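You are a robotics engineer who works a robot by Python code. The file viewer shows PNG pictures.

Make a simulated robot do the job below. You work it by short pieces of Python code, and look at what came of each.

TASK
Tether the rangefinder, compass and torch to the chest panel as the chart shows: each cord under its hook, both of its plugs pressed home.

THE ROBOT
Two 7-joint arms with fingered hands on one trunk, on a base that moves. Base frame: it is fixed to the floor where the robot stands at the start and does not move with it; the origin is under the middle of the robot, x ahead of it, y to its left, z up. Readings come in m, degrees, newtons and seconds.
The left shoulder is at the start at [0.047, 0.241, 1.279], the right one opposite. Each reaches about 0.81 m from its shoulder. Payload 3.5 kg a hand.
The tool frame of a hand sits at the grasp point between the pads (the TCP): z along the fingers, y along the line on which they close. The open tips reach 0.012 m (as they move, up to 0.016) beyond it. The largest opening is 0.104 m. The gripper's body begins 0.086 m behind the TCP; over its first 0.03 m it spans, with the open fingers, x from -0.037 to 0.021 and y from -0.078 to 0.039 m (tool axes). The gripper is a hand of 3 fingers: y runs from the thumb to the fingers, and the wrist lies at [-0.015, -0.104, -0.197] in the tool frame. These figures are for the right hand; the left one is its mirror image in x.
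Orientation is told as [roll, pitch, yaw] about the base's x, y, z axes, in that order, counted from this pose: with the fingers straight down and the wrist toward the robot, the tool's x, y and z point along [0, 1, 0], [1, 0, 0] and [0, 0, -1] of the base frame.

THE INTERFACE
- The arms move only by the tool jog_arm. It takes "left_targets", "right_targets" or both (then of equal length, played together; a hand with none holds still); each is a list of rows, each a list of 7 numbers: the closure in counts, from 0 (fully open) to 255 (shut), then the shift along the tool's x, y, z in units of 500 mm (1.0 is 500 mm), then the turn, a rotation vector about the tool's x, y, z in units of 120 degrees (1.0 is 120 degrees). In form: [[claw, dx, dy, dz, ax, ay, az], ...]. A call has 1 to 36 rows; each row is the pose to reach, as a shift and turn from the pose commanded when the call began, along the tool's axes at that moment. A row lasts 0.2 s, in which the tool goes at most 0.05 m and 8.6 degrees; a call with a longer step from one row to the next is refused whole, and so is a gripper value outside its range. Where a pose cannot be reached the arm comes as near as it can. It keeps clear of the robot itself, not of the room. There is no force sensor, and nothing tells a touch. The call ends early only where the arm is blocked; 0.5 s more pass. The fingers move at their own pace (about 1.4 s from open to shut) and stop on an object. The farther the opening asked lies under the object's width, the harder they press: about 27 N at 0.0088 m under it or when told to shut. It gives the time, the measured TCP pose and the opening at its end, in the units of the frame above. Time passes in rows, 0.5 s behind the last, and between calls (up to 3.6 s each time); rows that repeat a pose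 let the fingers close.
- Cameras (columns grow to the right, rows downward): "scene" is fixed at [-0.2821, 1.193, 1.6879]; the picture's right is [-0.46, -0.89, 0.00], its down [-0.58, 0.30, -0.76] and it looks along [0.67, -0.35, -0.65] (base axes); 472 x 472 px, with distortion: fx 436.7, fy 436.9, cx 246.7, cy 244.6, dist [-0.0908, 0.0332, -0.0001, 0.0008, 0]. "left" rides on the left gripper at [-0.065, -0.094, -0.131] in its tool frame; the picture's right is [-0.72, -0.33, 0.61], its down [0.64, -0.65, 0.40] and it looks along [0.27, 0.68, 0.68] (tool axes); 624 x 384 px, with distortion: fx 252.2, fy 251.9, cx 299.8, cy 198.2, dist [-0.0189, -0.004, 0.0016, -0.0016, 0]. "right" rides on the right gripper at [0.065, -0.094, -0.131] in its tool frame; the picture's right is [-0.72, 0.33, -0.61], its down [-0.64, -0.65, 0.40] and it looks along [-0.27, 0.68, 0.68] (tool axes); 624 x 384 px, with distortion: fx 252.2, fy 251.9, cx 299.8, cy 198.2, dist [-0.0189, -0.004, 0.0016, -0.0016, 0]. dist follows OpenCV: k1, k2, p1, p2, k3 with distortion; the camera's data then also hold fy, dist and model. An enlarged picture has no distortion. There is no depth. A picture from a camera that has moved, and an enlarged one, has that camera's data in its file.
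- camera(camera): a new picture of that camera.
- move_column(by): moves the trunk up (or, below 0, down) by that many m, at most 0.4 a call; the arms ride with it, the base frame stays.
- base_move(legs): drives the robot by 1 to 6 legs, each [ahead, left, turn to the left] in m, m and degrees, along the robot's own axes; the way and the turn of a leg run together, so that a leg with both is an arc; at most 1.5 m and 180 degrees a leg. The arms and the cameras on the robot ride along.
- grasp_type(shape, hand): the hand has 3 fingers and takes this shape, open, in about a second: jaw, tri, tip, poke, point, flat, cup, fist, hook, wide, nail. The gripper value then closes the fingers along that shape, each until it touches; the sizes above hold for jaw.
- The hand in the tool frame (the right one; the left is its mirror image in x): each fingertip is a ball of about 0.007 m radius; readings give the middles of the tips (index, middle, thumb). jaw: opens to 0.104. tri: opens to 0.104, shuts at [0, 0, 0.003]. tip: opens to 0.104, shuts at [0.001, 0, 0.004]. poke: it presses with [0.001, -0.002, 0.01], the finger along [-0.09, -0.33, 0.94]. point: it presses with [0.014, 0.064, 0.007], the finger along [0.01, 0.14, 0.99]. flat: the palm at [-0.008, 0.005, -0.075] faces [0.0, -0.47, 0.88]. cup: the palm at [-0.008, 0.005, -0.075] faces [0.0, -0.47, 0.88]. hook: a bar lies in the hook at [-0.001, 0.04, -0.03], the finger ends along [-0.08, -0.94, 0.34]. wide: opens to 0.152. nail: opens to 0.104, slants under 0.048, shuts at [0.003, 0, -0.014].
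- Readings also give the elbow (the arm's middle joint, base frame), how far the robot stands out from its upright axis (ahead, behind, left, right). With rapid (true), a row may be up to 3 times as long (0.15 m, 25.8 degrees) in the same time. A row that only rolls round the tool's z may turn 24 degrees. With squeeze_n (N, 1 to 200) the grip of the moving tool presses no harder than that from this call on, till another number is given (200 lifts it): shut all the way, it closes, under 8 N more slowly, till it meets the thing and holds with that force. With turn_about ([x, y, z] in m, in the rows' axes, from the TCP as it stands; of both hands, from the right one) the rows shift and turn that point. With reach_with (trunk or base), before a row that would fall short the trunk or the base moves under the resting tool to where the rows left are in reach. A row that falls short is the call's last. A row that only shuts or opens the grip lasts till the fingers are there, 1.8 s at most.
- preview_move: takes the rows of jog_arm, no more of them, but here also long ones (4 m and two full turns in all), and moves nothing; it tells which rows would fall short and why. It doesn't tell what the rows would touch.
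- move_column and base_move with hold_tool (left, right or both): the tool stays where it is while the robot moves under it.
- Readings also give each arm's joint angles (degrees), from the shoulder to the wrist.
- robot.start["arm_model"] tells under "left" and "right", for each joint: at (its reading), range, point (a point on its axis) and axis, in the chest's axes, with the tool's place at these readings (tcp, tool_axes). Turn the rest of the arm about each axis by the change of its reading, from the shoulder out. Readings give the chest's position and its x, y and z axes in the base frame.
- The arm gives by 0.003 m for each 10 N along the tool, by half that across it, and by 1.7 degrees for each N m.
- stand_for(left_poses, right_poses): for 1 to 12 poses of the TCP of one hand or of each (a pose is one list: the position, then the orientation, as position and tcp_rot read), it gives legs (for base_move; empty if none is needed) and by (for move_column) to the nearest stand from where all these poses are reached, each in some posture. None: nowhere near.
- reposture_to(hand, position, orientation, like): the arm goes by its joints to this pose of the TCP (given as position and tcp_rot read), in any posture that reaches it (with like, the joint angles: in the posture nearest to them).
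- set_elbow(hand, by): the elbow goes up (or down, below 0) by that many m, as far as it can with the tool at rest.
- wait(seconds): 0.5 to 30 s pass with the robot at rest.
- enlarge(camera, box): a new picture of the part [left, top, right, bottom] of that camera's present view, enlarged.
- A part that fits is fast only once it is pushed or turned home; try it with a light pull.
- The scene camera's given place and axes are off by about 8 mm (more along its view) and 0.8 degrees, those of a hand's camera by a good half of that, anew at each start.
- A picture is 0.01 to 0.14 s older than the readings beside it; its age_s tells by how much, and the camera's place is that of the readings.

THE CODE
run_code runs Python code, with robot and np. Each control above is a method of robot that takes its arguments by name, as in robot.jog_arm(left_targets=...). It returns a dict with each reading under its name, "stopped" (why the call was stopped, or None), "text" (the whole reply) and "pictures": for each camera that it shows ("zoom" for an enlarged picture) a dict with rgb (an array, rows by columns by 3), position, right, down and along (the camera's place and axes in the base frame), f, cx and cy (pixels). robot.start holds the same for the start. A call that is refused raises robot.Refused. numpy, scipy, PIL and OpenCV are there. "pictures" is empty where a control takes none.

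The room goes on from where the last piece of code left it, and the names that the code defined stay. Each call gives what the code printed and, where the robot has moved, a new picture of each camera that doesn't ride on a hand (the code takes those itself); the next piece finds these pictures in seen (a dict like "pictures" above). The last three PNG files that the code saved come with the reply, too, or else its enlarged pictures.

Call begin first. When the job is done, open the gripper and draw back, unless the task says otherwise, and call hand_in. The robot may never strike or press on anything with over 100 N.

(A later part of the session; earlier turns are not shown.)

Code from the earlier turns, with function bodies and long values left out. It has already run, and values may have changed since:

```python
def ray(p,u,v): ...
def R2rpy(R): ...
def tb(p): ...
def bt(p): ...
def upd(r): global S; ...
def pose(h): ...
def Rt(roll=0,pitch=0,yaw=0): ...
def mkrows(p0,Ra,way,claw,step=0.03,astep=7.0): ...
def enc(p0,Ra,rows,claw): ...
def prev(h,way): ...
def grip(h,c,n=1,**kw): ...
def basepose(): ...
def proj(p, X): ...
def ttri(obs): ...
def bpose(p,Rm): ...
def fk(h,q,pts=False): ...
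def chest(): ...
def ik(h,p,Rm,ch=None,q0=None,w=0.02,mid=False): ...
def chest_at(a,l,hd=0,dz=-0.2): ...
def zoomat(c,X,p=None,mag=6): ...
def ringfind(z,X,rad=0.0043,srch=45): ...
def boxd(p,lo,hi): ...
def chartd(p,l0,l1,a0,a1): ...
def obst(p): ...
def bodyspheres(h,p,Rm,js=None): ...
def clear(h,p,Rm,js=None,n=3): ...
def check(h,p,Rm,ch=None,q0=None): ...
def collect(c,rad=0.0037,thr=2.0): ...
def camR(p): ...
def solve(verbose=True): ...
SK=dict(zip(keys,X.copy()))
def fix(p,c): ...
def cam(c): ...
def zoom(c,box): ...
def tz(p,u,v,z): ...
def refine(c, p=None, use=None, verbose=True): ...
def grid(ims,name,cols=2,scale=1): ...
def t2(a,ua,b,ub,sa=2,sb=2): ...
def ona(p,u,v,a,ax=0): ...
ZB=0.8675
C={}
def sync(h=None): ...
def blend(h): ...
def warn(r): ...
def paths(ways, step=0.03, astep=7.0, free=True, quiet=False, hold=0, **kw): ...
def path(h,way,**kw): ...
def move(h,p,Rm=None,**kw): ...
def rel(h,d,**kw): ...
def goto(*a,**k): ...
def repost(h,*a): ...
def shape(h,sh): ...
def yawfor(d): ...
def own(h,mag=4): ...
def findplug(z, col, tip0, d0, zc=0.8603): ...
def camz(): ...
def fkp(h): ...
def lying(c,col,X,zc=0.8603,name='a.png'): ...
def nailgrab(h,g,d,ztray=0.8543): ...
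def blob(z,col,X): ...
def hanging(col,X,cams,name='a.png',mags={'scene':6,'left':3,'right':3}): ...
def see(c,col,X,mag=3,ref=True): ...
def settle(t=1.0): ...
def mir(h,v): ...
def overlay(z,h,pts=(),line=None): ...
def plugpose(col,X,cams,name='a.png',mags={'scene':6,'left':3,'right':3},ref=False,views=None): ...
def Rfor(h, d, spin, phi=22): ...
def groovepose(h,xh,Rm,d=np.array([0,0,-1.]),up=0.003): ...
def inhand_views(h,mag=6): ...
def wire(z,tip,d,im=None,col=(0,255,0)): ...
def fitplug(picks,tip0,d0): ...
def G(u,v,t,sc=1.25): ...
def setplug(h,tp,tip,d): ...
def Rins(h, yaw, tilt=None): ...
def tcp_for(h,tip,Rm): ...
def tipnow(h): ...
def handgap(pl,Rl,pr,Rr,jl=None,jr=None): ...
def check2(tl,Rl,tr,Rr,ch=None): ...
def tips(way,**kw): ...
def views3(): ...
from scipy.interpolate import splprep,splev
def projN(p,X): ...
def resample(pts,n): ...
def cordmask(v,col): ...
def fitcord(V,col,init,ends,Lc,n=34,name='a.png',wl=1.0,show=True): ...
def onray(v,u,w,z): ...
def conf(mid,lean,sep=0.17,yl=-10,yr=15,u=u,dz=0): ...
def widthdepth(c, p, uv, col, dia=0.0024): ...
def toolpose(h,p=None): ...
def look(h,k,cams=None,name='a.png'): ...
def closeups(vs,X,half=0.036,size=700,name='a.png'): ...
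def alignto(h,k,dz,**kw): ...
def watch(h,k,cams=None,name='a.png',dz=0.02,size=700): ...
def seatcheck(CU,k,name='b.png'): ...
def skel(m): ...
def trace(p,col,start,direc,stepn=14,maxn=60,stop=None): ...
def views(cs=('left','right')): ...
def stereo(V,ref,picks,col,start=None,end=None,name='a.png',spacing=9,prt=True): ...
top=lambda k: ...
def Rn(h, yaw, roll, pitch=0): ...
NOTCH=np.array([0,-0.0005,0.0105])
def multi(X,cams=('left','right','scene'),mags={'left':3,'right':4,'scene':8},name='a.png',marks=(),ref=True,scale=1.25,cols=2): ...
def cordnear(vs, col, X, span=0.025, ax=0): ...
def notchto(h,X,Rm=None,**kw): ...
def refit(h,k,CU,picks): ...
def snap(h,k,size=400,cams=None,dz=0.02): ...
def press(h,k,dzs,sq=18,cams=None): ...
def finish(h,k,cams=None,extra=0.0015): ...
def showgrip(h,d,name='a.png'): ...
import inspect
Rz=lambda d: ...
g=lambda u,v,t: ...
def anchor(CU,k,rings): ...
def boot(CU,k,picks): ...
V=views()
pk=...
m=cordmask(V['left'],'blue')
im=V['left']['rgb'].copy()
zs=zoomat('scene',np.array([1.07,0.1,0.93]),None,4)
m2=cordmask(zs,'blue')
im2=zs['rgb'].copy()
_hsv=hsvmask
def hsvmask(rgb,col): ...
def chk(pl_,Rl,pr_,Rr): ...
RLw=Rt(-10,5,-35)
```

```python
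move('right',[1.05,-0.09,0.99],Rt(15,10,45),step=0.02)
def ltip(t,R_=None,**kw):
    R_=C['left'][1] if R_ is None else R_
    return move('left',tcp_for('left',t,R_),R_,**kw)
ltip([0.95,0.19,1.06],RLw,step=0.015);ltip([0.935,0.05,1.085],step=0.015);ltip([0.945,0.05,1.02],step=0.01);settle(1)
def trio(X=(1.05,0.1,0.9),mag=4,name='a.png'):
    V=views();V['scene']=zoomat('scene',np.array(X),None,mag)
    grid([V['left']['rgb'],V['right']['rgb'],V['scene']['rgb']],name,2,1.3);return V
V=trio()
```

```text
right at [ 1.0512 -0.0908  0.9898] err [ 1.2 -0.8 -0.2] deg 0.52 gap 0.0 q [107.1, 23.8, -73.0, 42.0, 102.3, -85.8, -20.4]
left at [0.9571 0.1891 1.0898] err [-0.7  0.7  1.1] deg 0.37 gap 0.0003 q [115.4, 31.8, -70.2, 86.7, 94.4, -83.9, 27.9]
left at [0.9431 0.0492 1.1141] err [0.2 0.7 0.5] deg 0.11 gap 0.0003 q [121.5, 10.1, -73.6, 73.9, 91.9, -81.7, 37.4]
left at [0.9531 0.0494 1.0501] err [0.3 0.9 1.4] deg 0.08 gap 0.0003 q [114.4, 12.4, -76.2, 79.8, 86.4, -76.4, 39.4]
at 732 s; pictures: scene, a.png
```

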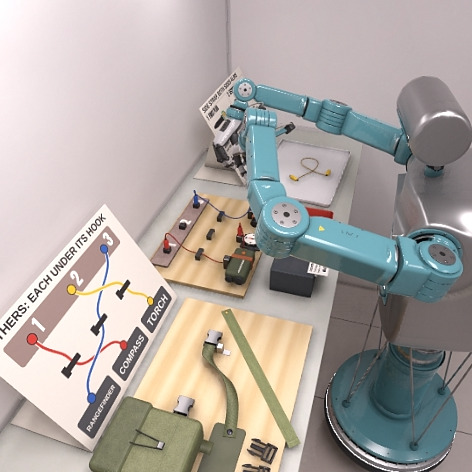

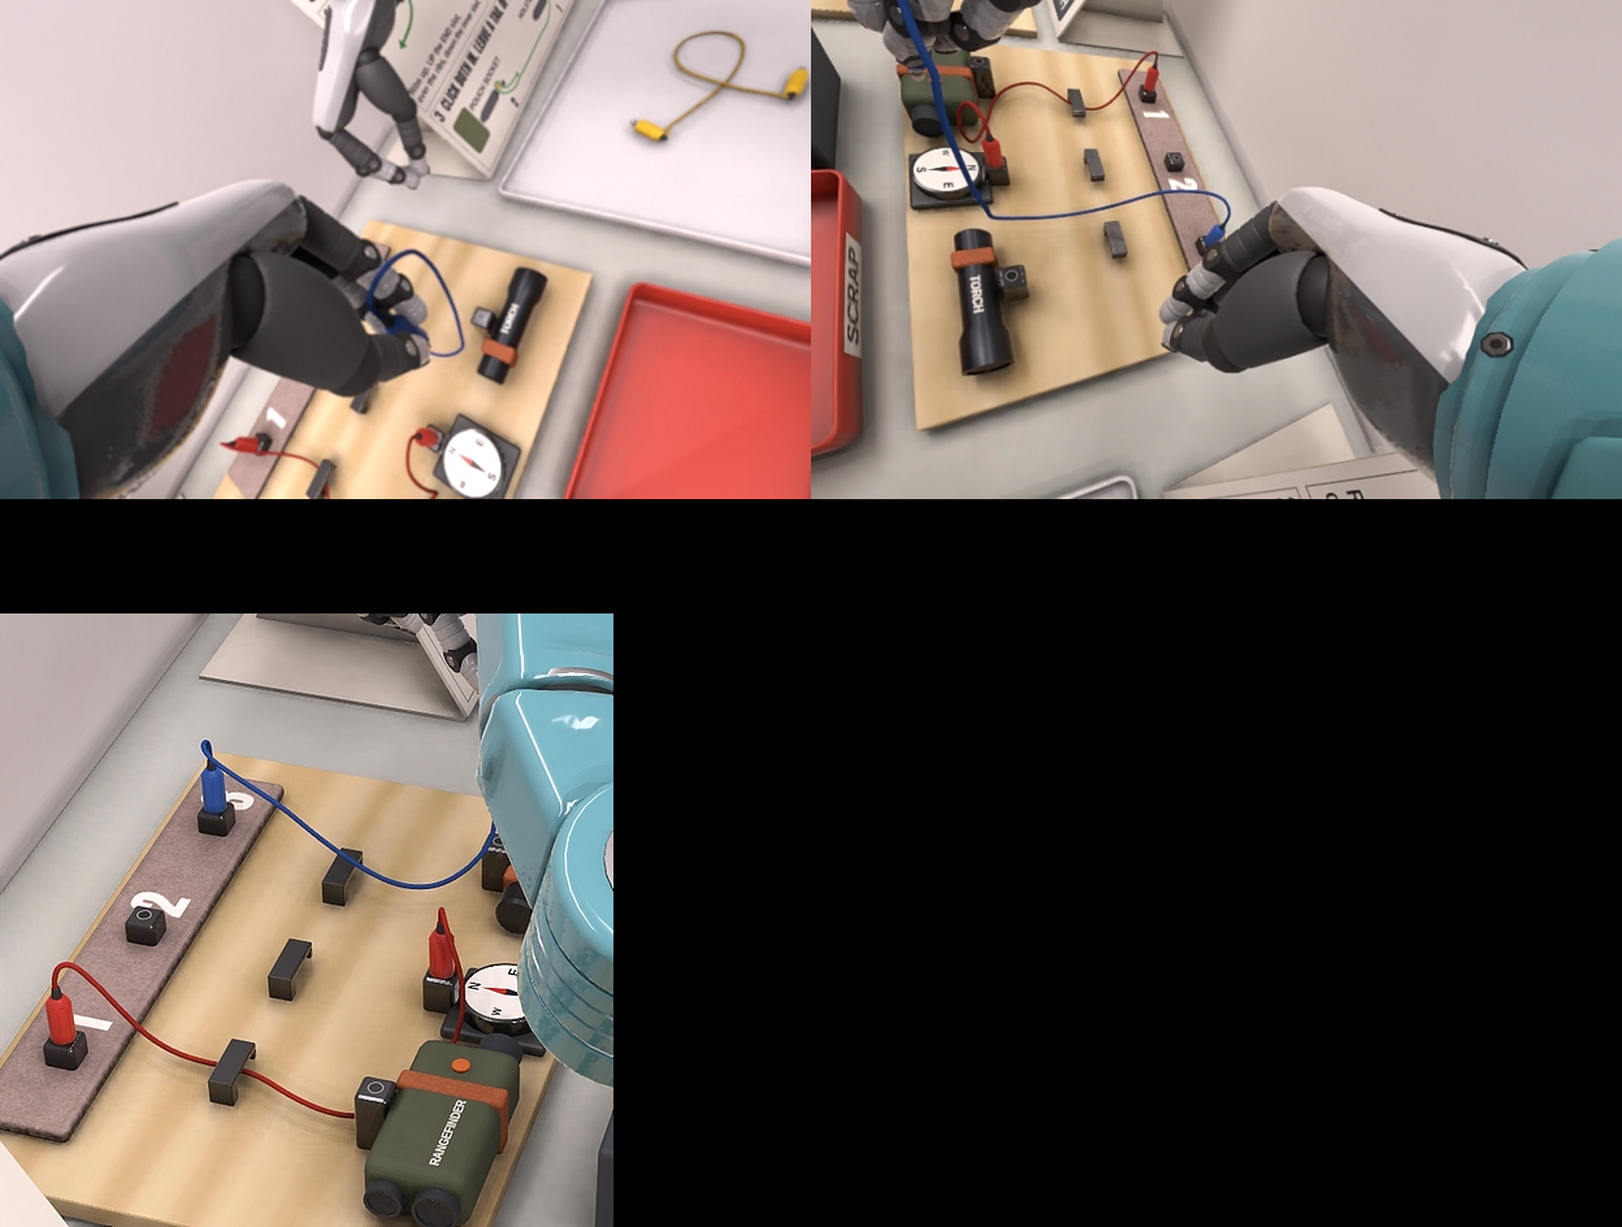

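```python
ltip([0.965,0.07,0.985],step=0.008);settle(1)
def duo(X=(1.06,0.09,0.885),name='a.png',mags={'left':3,'right':3,'scene':7}):
    return multi(X,cams=('right','scene'),mags=mags,name=name,scale=1.5)
vs=duo()
cordnear(vs,'blue',np.array([1.056,0.075,0.88]),0.04)
```

```text
left at [0.9725 0.0691 1.0138] err [-0.4  0.6  0.1] deg 0.06 gap 0.0003 q [109.9, 15.5, -78.1, 80.3, 84.5, -72.7, 36.2]
[1.016  0.057  0.8696] [0.2 0. ]
[1.036  0.055  0.8748] [0. 0.]
[1.056  0.0602 0.8992] [2. 0.]
[1.076  0.0694 0.8636] [0. 2.]
[1.096  0.0646 0.884 ] [0. 2.]
at 735 s; pictures: scene, a.png
```

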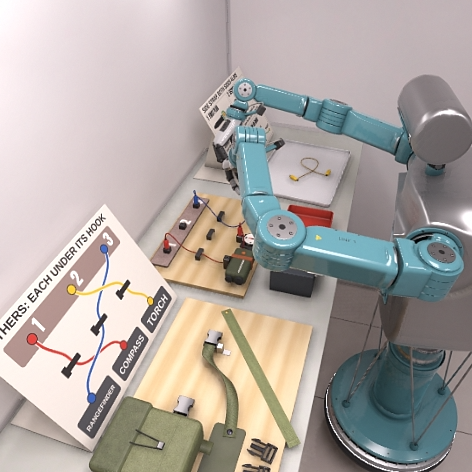

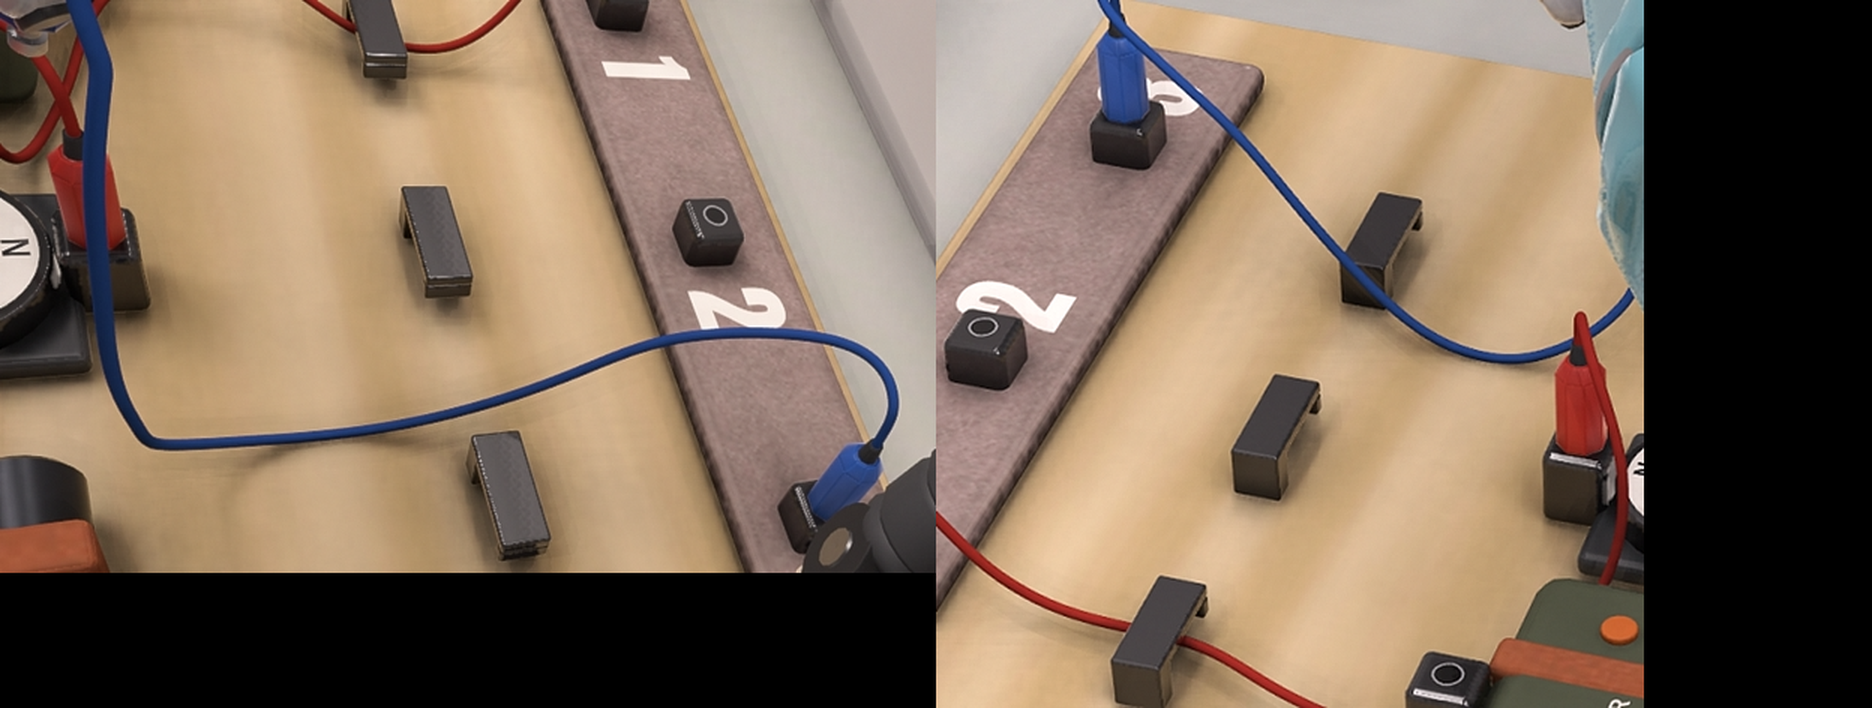

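```python
ltip([0.985,0.10,0.975],step=0.008);ltip([1.0,0.125,0.965],step=0.008);settle(1)
vs=duo()
def trace(vs,col,ref,pk,start=None,spacing=25):
    return stereo(vs,ref,pk,col,start,name=None,spacing=spacing)
cordnear(vs,'blue',np.array([1.05,0.08,0.88]),0.03)
```

```text
left at [0.9935 0.098  1.0039] err [ 0.6 -0.4  0.2] deg 0.05 gap 0.0003 q [107.9, 18.6, -77.4, 78.5, 85.1, -72.1, 30.6]
left at [1.0071 0.1216 0.995 ] err [-0.7 -1.9  1.3] deg 0.12 gap 0.0003 q [106.4, 20.8, -76.8, 76.5, 85.6, -71.6, 26.0]
[1.02   0.0612 0.862 ] [0. 2.]
[1.035 0.06  0.882] [2. 0.]
[1.05   0.0608 0.8976] [2. 0.]
[1.065  0.0632 0.8724] [0. 2.]
[1.08   0.0728 0.8632] [0. 2.]
at 738 s; pictures: scene, a.png
```

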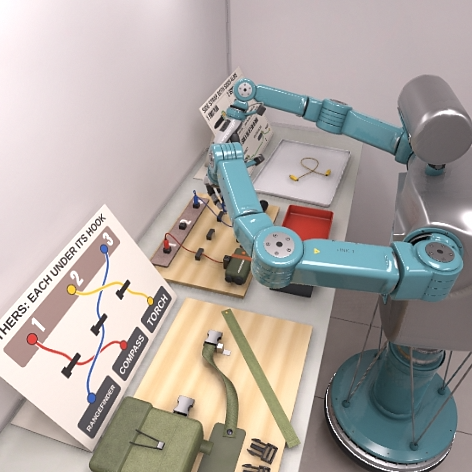

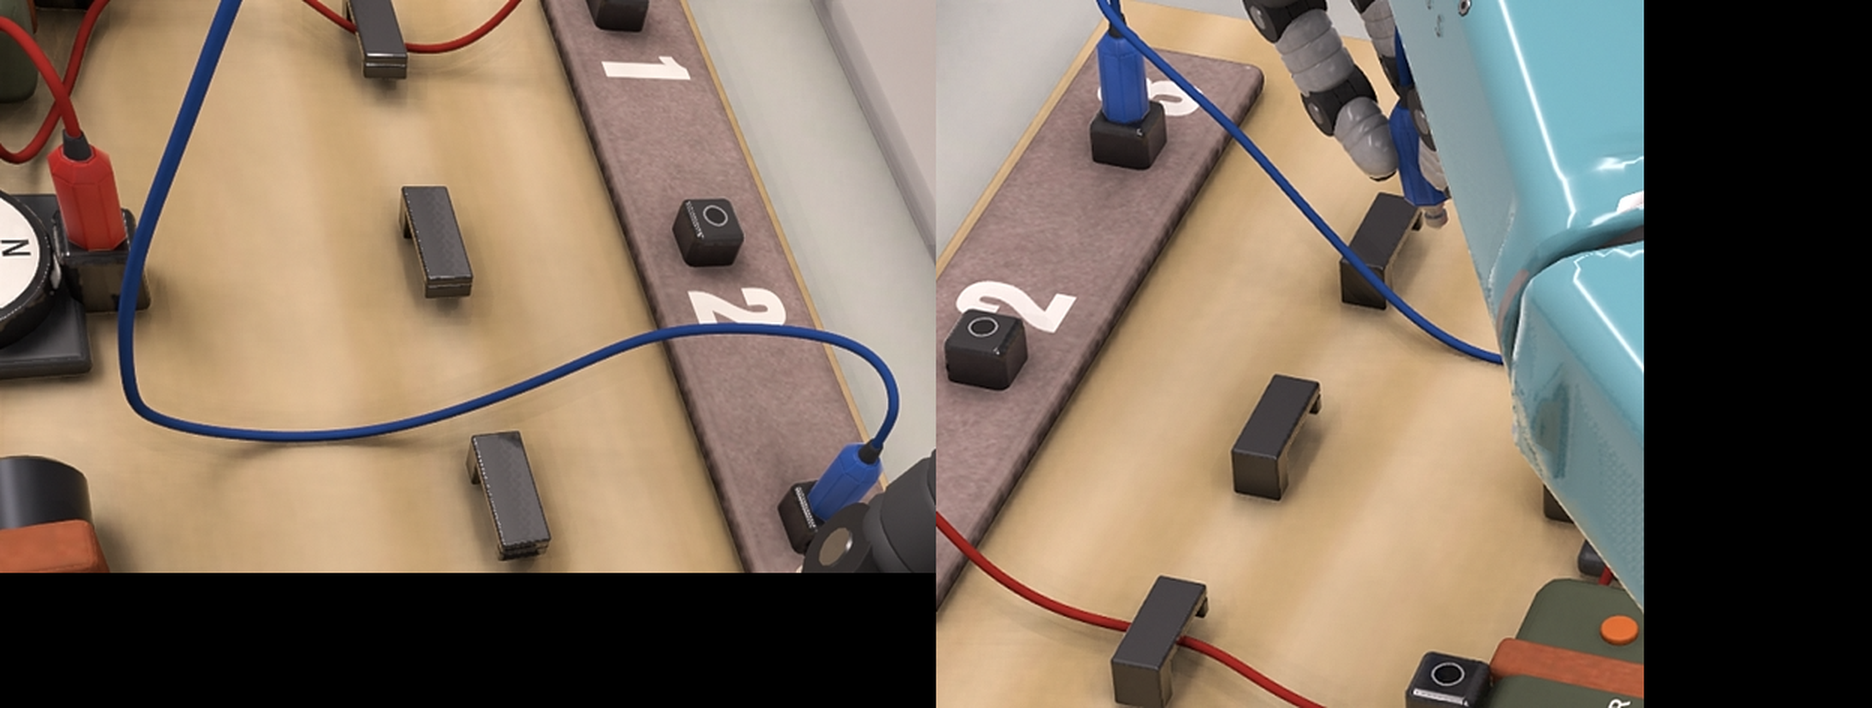

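```python
ltip([0.965,0.125,1.035],step=0.01);ltip([0.955,0.125,1.025],step=0.01);settle(1.5)
vs=duo()
```

```text
left at [0.9727 0.1231 1.0648] err [-0.2 -0.4  1.1] deg 0.13 gap 0.0003 q [113.8, 22.3, -74.2, 81.4, 90.1, -78.4, 31.1]
left at [0.9638 0.1245 1.053 ] err [ 1.   1.  -0.7] deg 0.29 gap 0.0003 q [112.6, 24.0, -74.5, 85.8, 89.0, -77.6, 33.6]
at 743 s; pictures: scene, a.png
```

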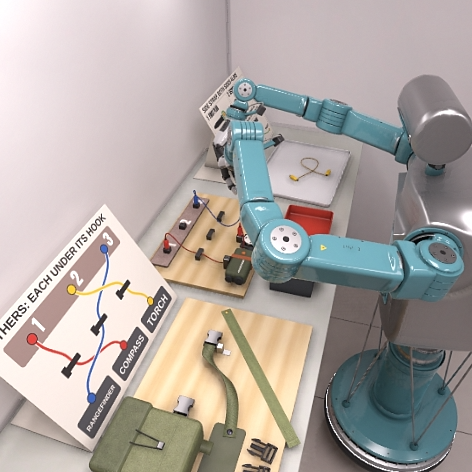

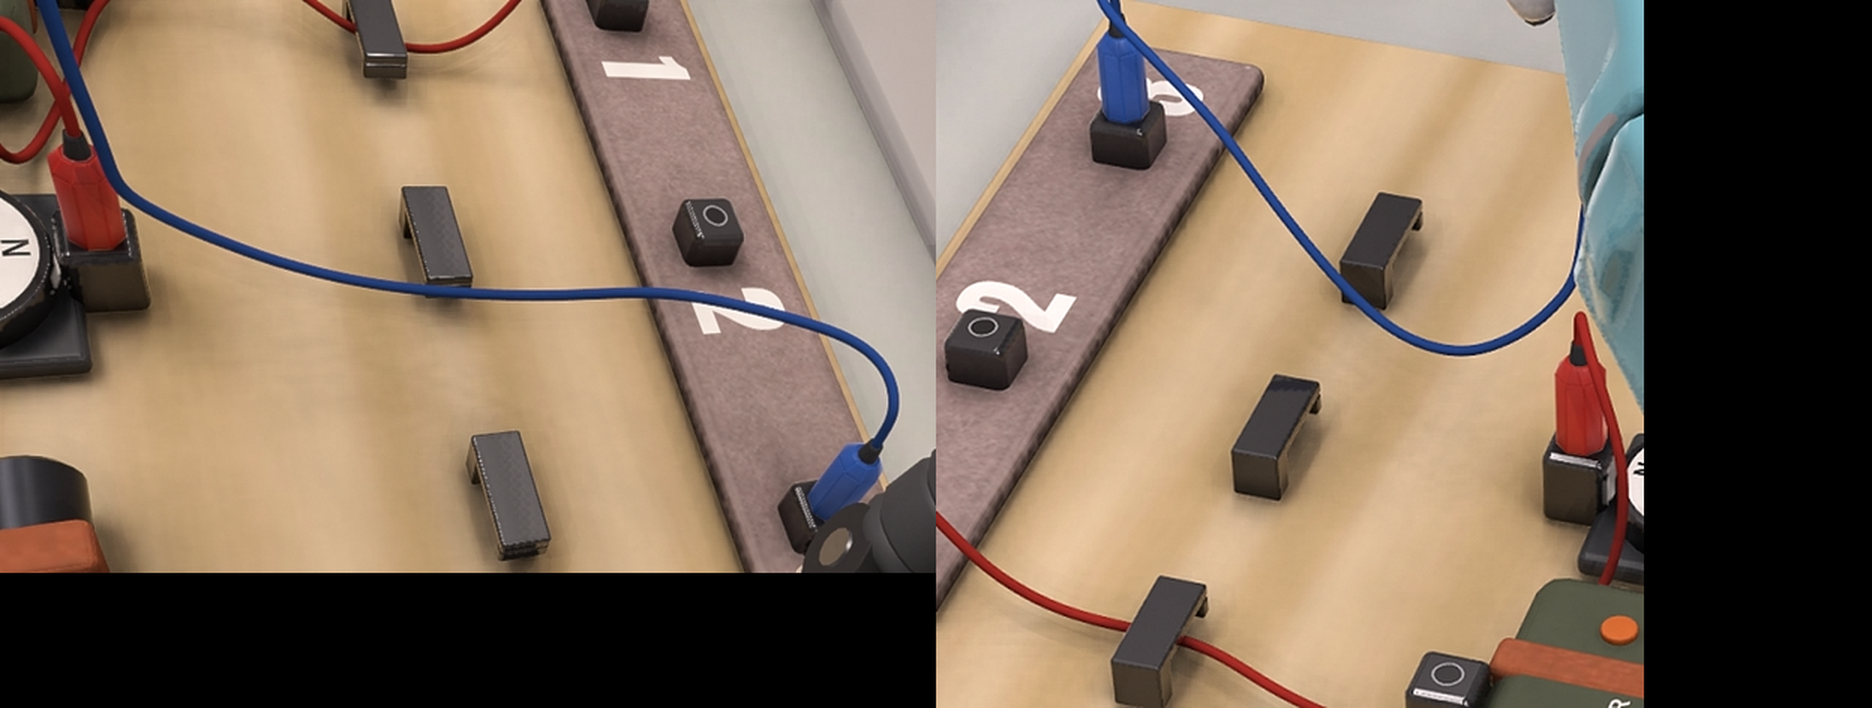

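```python
def spl(pk,n=400):
    pk=np.array(pk,float);tck,_=splprep(pk.T,s=0,k=min(3,len(pk)-1));return np.array(splev(np.linspace(0,1,n),tck)).T
def poly3(vA,pA,vB,pB,n=20,s0=0,lo=0.08,hi=0.45):
    A=spl(pA,n);B=spl(pB,1200);out=[];ds=np.arange(lo,hi,0.0003)
    for q in A:
        o,d=ray(vA,*q);X=tb(o)+ds[:,None]*tb(d);w,z=projN(vB,X)
        D=np.sqrt(((w[:,None,:]-B[None,::2,:])**2).sum(2)).min(1)+np.where(X[:,2]<ZB-0.003,999,0)
        if out: D=D+200*np.linalg.norm(X-out[-1],axis=1)
        out.append(X[D.argmin()])
    out=np.array(out);sl=s0+np.r_[0,np.cumsum(np.linalg.norm(np.diff(out,axis=0),axis=1))];print(np.c_[out,sl]);return out
f_=lambda L,off=0,sc=1.5:[((u-off)/sc,v/sc) for u,v in L]
Xc=poly3(vs['right'],f_([(800,320),(720,301),(640,293),(550,294),(460,291),(360,280),(260,255),(180,224),(125,190)]),vs['scene'],f_([(1103,3),(1150,55),(1210,120),(1260,183),(1310,245),(1355,298),(1410,340),(1460,351),(1510,338),(1555,303),(1577,260)],936),s0=0.055)
```

```text
[[1.1268 0.033  0.9422 0.055 ]
 [1.119  0.0383 0.94   0.0646]
 [1.1111 0.0432 0.9376 0.0743]
 [1.1031 0.0479 0.9345 0.084 ]
 [1.0951 0.0523 0.9309 0.0939]
 [1.0872 0.0566 0.9264 0.1039]
 [1.0794 0.061  0.9211 0.1143]
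 [1.0713 0.0652 0.9161 0.1247]
 [1.0631 0.0697 0.9112 0.1352]
 [1.0549 0.0744 0.9065 0.1458]
 [1.0465 0.079  0.9024 0.1563]
 [1.038  0.0835 0.8989 0.1665]
 [1.0293 0.0872 0.897  0.1761]
 [1.0207 0.0902 0.8969 0.1852]
 [1.0122 0.0922 0.8986 0.1941]
 [1.004  0.0935 0.9016 0.203 ]
 [0.9962 0.0937 0.9064 0.2121]
 [0.9891 0.0934 0.9122 0.2213]
 [0.9828 0.0926 0.9194 0.2309]
 [0.9774 0.0902 0.929  0.2421]]
at 743 s; pictures: none, as the robot has not moved
```

```python
for RLx in (RLw,Rt(-15,5,-50)):
  for X,yw,tl in (([1.067,0.0675,0.94],65,[0.955,0.125,1.025]),([1.067,0.0675,0.914],65,[0.955,0.125,1.025]),([1.085,0.075,0.8732],72,[0.955,0.11,0.985]),([1.085,0.128,0.8732],72,[0.965,0.2,0.985])):
    Rr=Rn('right',yw,10);chk(tcp_for('left',tl,RLx),RLx,np.array(X)-Rr@NOTCH,Rr)
  print()
for yl in (-10,-25,-40):
    Rr=Rn('right',72,10);Rl=Rins('left',yl);chk(tcp_for('left',SK['rf']-[0,0,0.01],Rl),Rl,np.array([1.085,0.125,0.8732])-Rr@NOTCH,Rr)
```

```text
L 0.0 [113.  24. -75.  86.  89. -78.  34.] [(0.164, 'mid', 'rfd'), (0.179, 'mid', 'torch')] 
R 0.0 [102.  16. -77.  63.  88. -63. -24.] [(0.103, 'thumb', 'torch'), (0.106, 'mid', 'board')] gap (0.044, 'knuck', 'flange')
L 0.0 [113.  24. -75.  86.  89. -78.  34.] [(0.164, 'mid', 'rfd'), (0.179, 'mid', 'torch')] 
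R 0.0 [ 99.  16. -78.  63.  86. -60. -24.] [(0.08, 'mid', 'board'), (0.083, 'thumb', 'torch')] gap (0.053, 'knuck', 'flange')
L 0.0 [109.  23. -77.  88.  85. -74.  36.] [(0.13, 'mid', 'rfd'), (0.137, 'mid', 'torch')] 
R 0.0 [ 95.  10. -75.  49.  91. -60. -42.] [(0.039, 'mid', 'board'), (0.05, 'thumb', 'board')] gap (0.045, 'knuck', 'flange')
L 0.0 [107.  36. -74.  91.  89. -75.  27.] [(0.125, 'mid', 'rfd'), (0.14, 'thumb', 'rfd')] 
R 0.0 [ 96.   0. -76.  40.  91. -58. -42.] [(0.039, 'mid', 'board'), (0.05, 'thumb', 'board')] gap (0.073, 'knuck', 'flange')

L 0.0 [109.  22. -71.  76.  99. -79.  13.] [(0.164, 'mid', 'rfd'), (0.173, 'upper', 'box')] 
R 0.0 [102.  16. -77.  63.  88. -63. -24.] [(0.103, 'thumb', 'torch'), (0.106, 'mid', 'board')] gap (0.037, 'knuck', 'flange')
L 0.0 [109.  22. -71.  76.  99. -79.  13.] [(0.164, 'mid', 'rfd'), (0.173, 'upper', 'box')] 
R 0.0 [ 99.  16. -78.  63.  86. -60. -24.] [(0.08, 'mid', 'board'), (0.083, 'thumb', 'torch')] gap (0.045, 'knuck', 'flange')
L 0.0 [106.  21. -73.  78.  96. -74.  14.] [(0.131, 'mid', 'rfd'), (0.132, 'mid', 'torch')] 
R 0.0 [ 95.  10. -75.  49.  91. -60. -42.] [(0.039, 'mid', 'board'), (0.05, 'thumb', 'board')] gap (0.037, 'knuck', 'flange')
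L 0.0 [104.  33. -70.  81. 101. -78.   5.] [(0.123, 'mid', 'rfd'), (0.139, 'thumb', 'rfd')] 
R 0.0 [ 96.   0. -76.  40.  91. -58. -42.] [(0.039, 'mid', 'board'), (0.05, 'thumb', 'board')] gap (0.065, 'knuck', 'flange')

L 0.0 [101.  45. -85. 113.  58. -69.  67.] [(0.044, 'mid', 'rfd'), (0.048, 'thumb', 'rfd')] 
R 0.0 [ 96.   1. -76.  40.  90. -59. -42.] [(0.039, 'mid', 'board'), (0.05, 'thumb', 'board')] gap (0.074, 'knuck', 'knuck')
L 0.0 [ 98.  47. -81. 109.  67. -61.  45.] [(0.045, 'mid', 'rfd'), (0.048, 'thumb', 'rfd')] 
R 0.0 [ 96.   1. -76.  40.  90. -59. -42.] [(0.039, 'mid', 'board'), (0.05, 'thumb', 'board')] gap (0.067, 'knuck', 'knuck')
L 0.0 [ 95.  46. -77. 103.  81. -58.  20.] [(0.045, 'mid', 'rfd'), (0.048, 'thumb', 'rfd')] 
R 0.0 [ 96.   1. -76.  40.  90. -59. -42.] [(0.039, 'mid', 'board'), (0.05, 'thumb', 'board')] gap (0.062, 'knuck', 'knuck')
at 743 s; pictures: none, as the robot has not moved
```

```python
Rp=Rn('right',65,10)
notchto('right',[1.062,-0.01,0.975],Rp,step=0.015);notchto('right',[1.067,0.0675,0.945],Rp,step=0.012);notchto('right',[1.067,0.0675,0.926],Rp,step=0.006);settle(0.7)
def notch(h): p,R_=pose(h);return p+R_@NOTCH
N=notch('right');print(N)
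vs=multi(N,marks=[N,N-[0,0,0.012]],mags={'left':4,'right':4,'scene':9})
```

```text
right at [ 1.0597 -0.0092  0.9847] err [-0.8 -0.4 -0.6] deg 0.42 gap 0.0 q [103.5, 26.2, -73.8, 68.2, 91.8, -68.0, -28.8]
right at [1.065  0.0693 0.955 ] err [-0.6  0.5 -0.3] deg 0.3 gap 0.0 q [102.1, 15.5, -76.9, 62.8, 87.6, -63.2, -23.5]
right at [1.0657 0.069  0.9357] err [ 0.1  0.2 -0.6] deg 0.32 gap 0.0 q [100.0, 15.7, -77.2, 63.1, 86.5, -61.5, -23.8]
[1.0672 0.0675 0.9252]
at 748 s; pictures: scene, a.png
```

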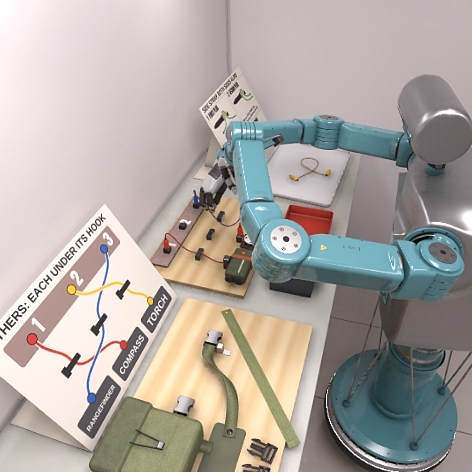

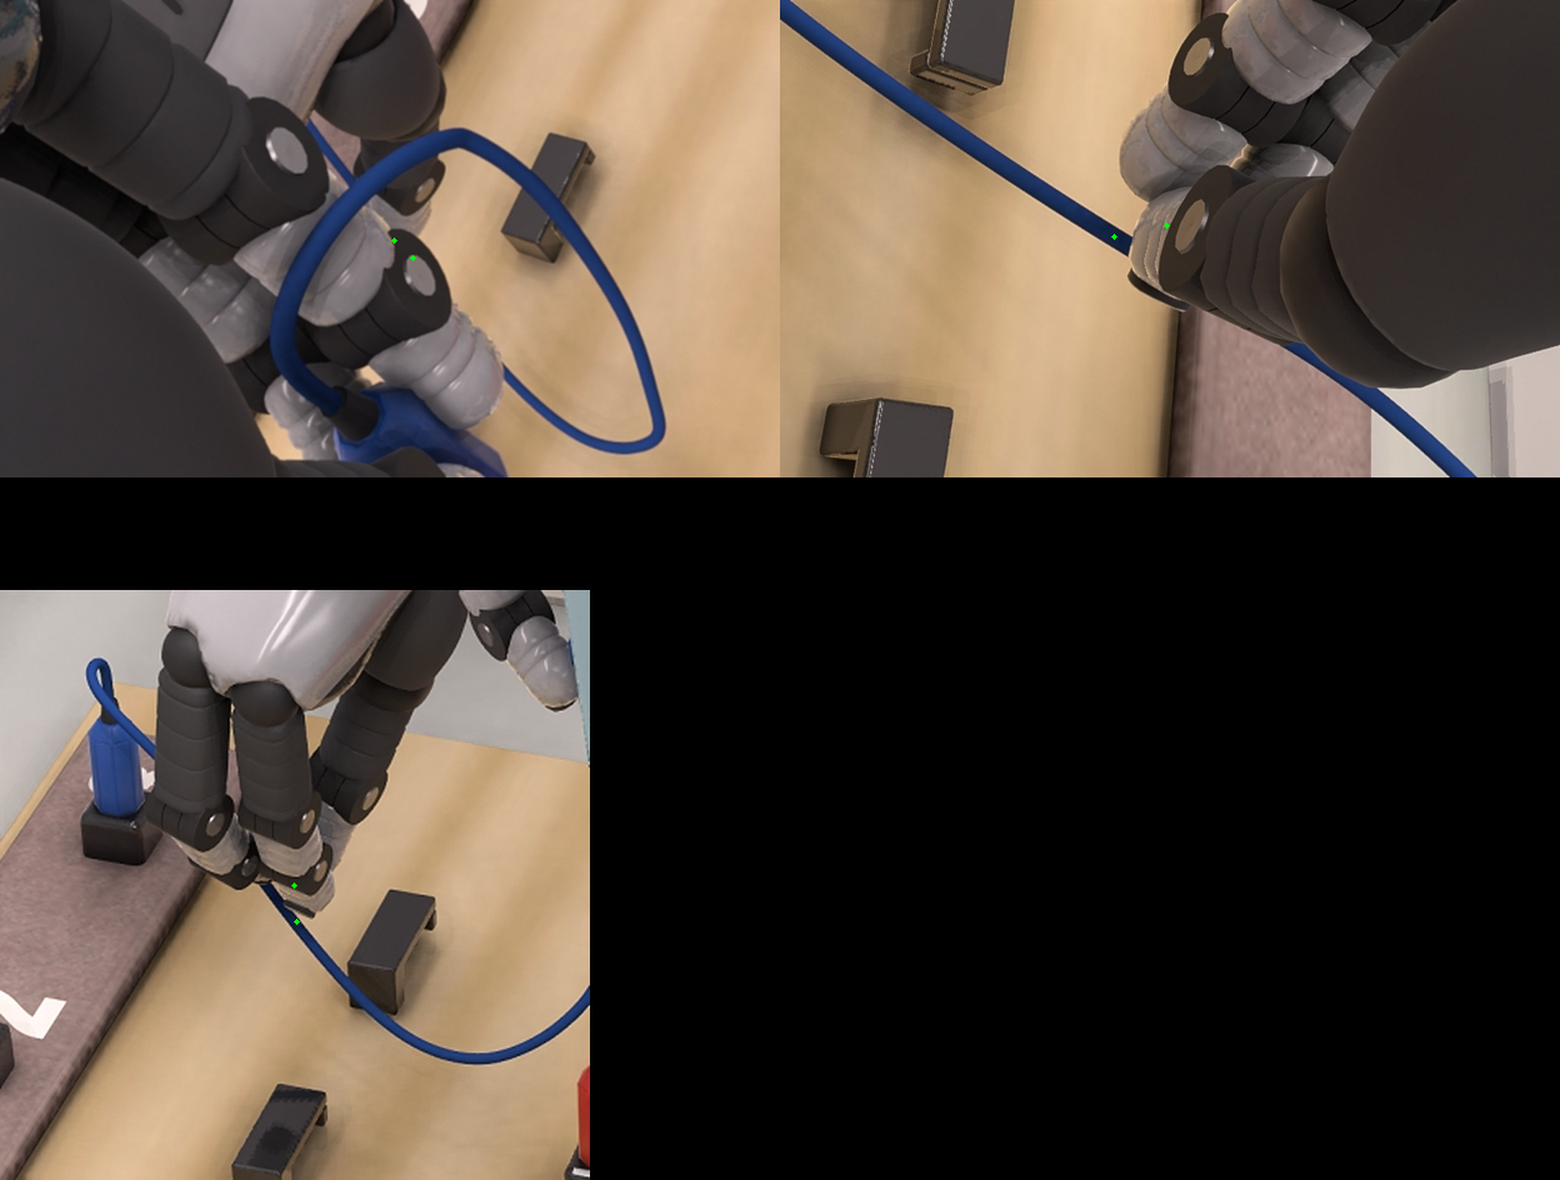

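```python
def both(hn,X,Rn_,t,Rt_=None,**kw):
    o='left' if hn=='right' else 'right';Rt_=C[o][1] if Rt_ is None else Rt_
    return paths({hn:[(np.array(X)-Rn_@NOTCH,Rn_)],o:[(tcp_for(o,t,Rt_),Rt_)]},**kw)
notchto('right',[1.068,0.0675,0.905],Rp,step=0.005)
both('right',[1.079,0.071,0.886],Rn('right',67,10),[0.96,0.12,1.005],step=0.004)
settle(0.7);N=notch('right');print(N)
vs=multi([1.06,0.08,0.88],cams=('right','scene'),marks=[N],mags={'left':4,'right':3,'scene':8},scale=1.5)
```

```text
right at [1.0658 0.0683 0.9154] err [-0.8 -0.5  0.1] deg 0.5 gap 0.0 q [97.9, 15.7, -77.5, 63.0, 85.6, -60.2, -24.2]
right at [1.0766 0.0718 0.8957] err [-1.  -0.4 -0.6] deg 0.3 gap 0.0 q [95.7, 12.9, -76.4, 56.6, 87.1, -58.7, -31.4]
left at [0.9685 0.119  1.0353] err [0.7 0.5 1.6] deg 0.16 gap 0.0003 q [110.6, 23.5, -75.3, 85.7, 87.3, -75.9, 33.6]
[1.0779 0.0706 0.8855]
at 751 s; pictures: scene, a.png
```

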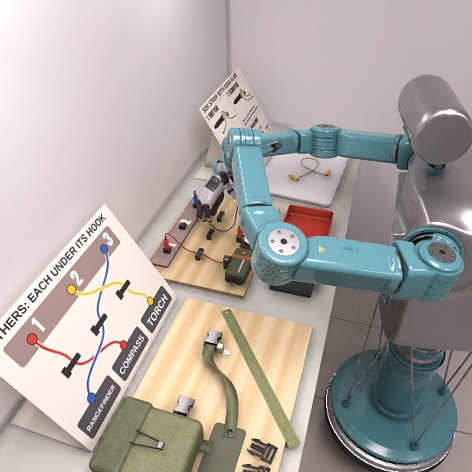

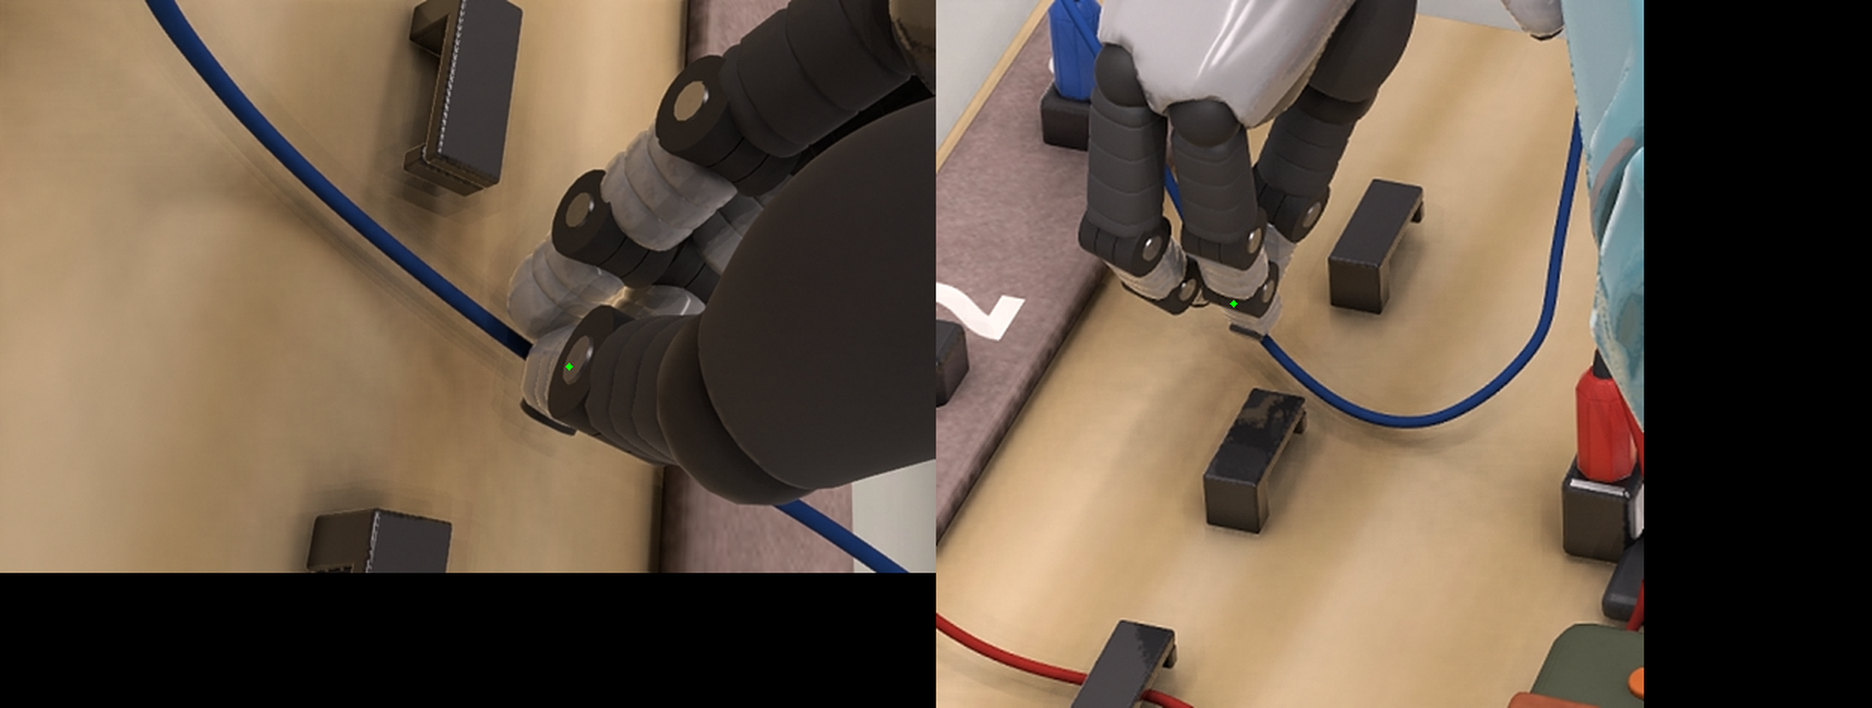

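```python
both('right',[1.085,0.072,0.878],Rn('right',70,10),[0.962,0.122,0.99],step=0.004)
both('right',[1.086,0.073,0.8732],Rn('right',70,10),[0.964,0.124,0.98],step=0.003)
settle(0.7);N=notch('right');print(N)
vs=multi([1.06,0.09,0.875],cams=('right','scene'),marks=[N],mags={'left':4,'right':3,'scene':8},scale=1.5)
cordnear(vs,'blue',np.array([1.05,0.09,0.875]),0.02)
```

```text
right at [1.0838 0.0739 0.8866] err [ 0.4  0.8 -1.7] deg 0.1 gap 0.0 q [95.1, 10.3, -75.0, 50.5, 89.4, -59.7, -39.1]
left at [0.9692 0.1197 1.0205] err [-0.6 -0.7  1.8] deg 0.12 gap 0.0003 q [108.9, 24.1, -75.8, 86.8, 86.0, -74.6, 33.9]
right at [1.0838 0.0745 0.8847] err [-0.7  0.4  1.2] deg 0.1 gap 0.0 q [94.7, 10.0, -75.0, 50.2, 89.1, -59.3, -39.2]
left at [0.9711 0.1232 1.0095] err [-0.6  0.7  0.8] deg 0.09 gap 0.0003 q [107.7, 24.6, -76.2, 87.1, 85.2, -73.7, 33.4]
[1.0853 0.0733 0.8744]
[1.03   0.0916 0.8714] [0.1 0. ]
[1.04   0.0904 0.8706] [0.2 0. ]
[1.05   0.088  0.8702] [0. 0.]
[1.06   0.084  0.8714] [0.2 0. ]
[1.07   0.0808 0.8718] [0.1 0.1]
at 754 s; pictures: scene, a.png
```

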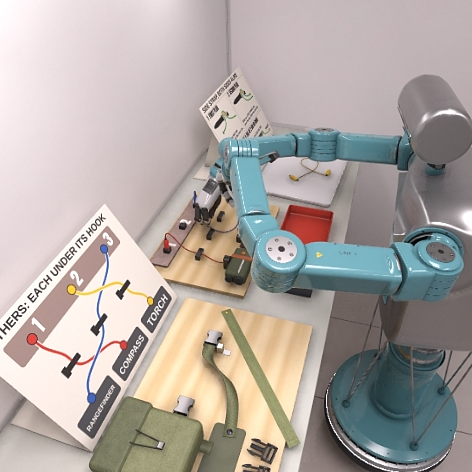

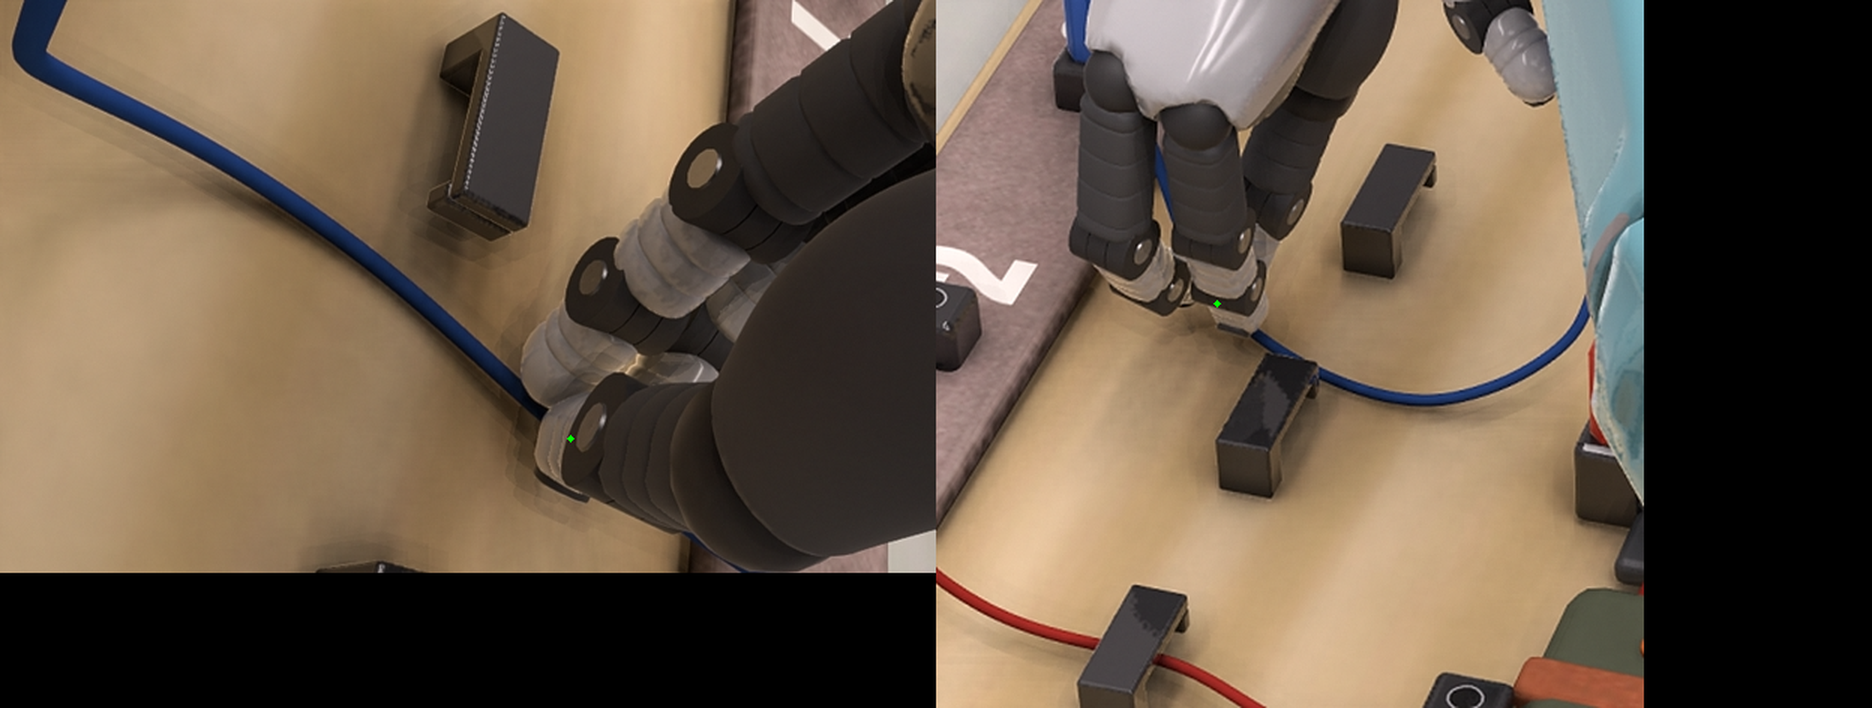

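```python
both('right',[1.0865,0.098,0.8728],Rn('right',70,10),[0.968,0.15,0.975],step=0.003,free=False)
settle(0.5);N=notch('right');print(N)
vs=multi([1.06,0.11,0.875],cams=('right','scene'),marks=[N],mags={'left':4,'right':3,'scene':8},scale=1.5)
```

```text
right at [1.0842 0.0992 0.8832] err [-0.8  0.1  0.1] deg 0.1 gap 0.0 q [95.1, 5.9, -75.0, 46.5, 88.3, -58.9, -38.8]
left at [0.9757 0.1487 1.0023] err [-0.1  0.2 -1.4] deg 0.07 gap 0.0003 q [107.5, 28.5, -76.9, 88.4, 86.7, -72.6, 30.8]
[1.0857 0.0984 0.873 ]
at 757 s; pictures: scene, a.png
```

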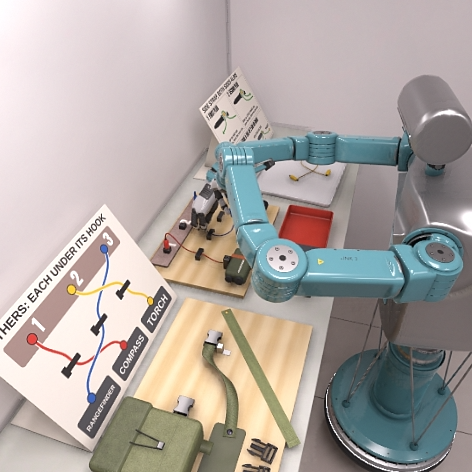

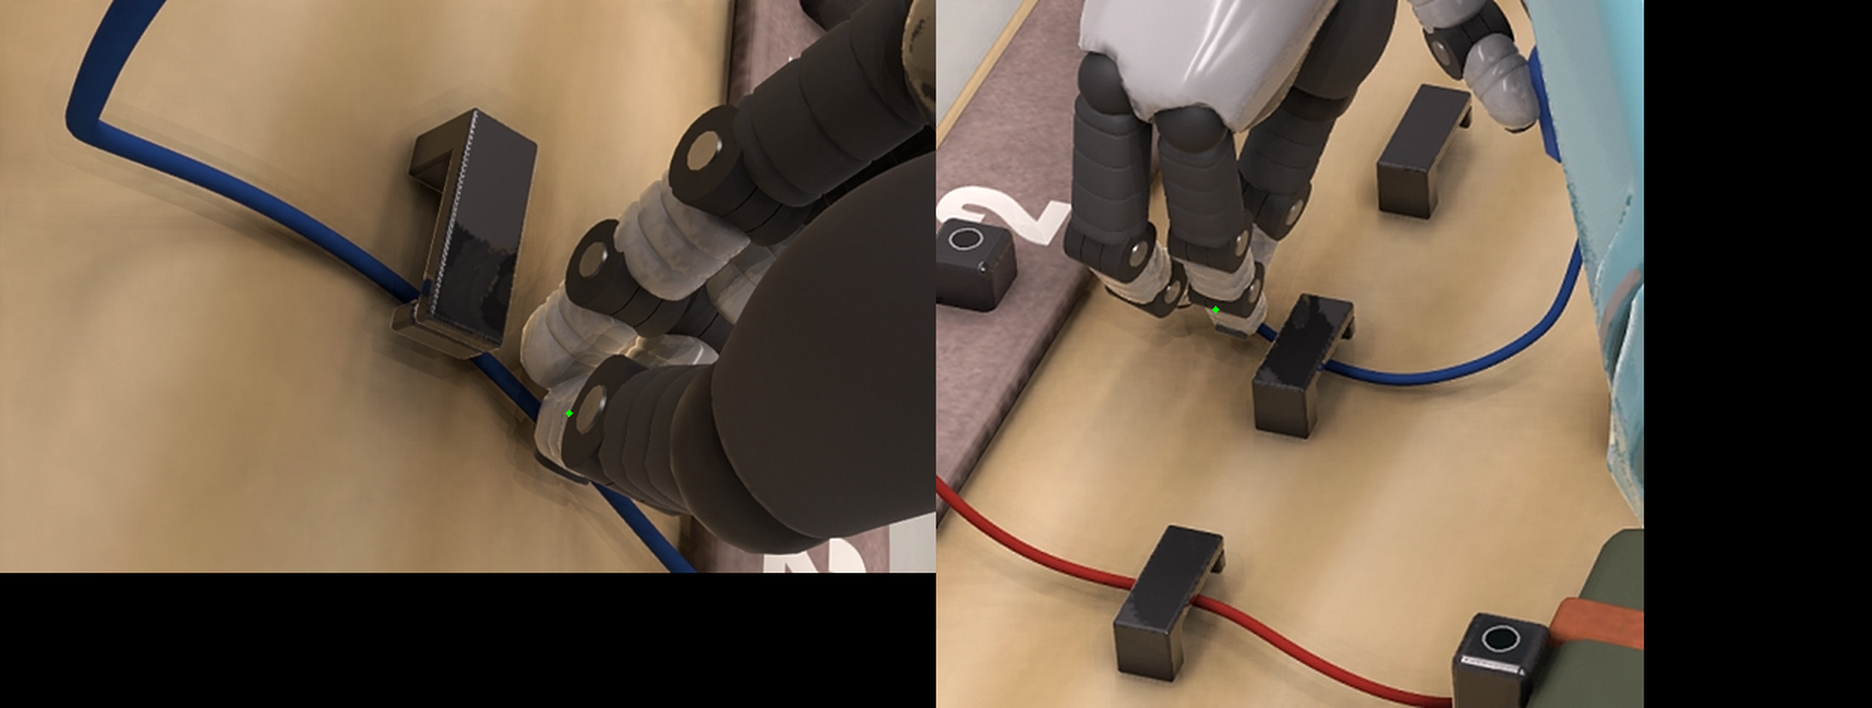

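```python
RLi=Rins('left',-20)
both('right',[1.0865,0.115,0.8735],Rn('right',70,10),[0.972,0.19,0.965],step=0.004,free=False)
ltip(SK['rf']+[0,0,0.035],RLi,step=0.005,astep=2.5)
settle(0.7)
V=trio(X=(1.03,0.15,0.9),mag=4)
```

```text
right at [1.0849 0.1164 0.8842] err [-0.   0.3  0.4] deg 0.14 gap 0.0 q [95.5, 2.5, -74.8, 43.1, 87.8, -58.7, -38.9]
left at [0.9804 0.1889 0.9922] err [ 0.6  0.4 -1.5] deg 0.07 gap 0.0003 q [105.3, 34.5, -75.7, 90.4, 87.6, -72.5, 26.4]
left at [0.9714 0.2266 0.9696] err [ 0.2  0.6 -0.5] deg 0.44 gap 0.0003 q [103.6, 45.7, -79.4, 109.0, 70.0, -67.5, 50.2]
at 763 s; pictures: scene, a.png
```

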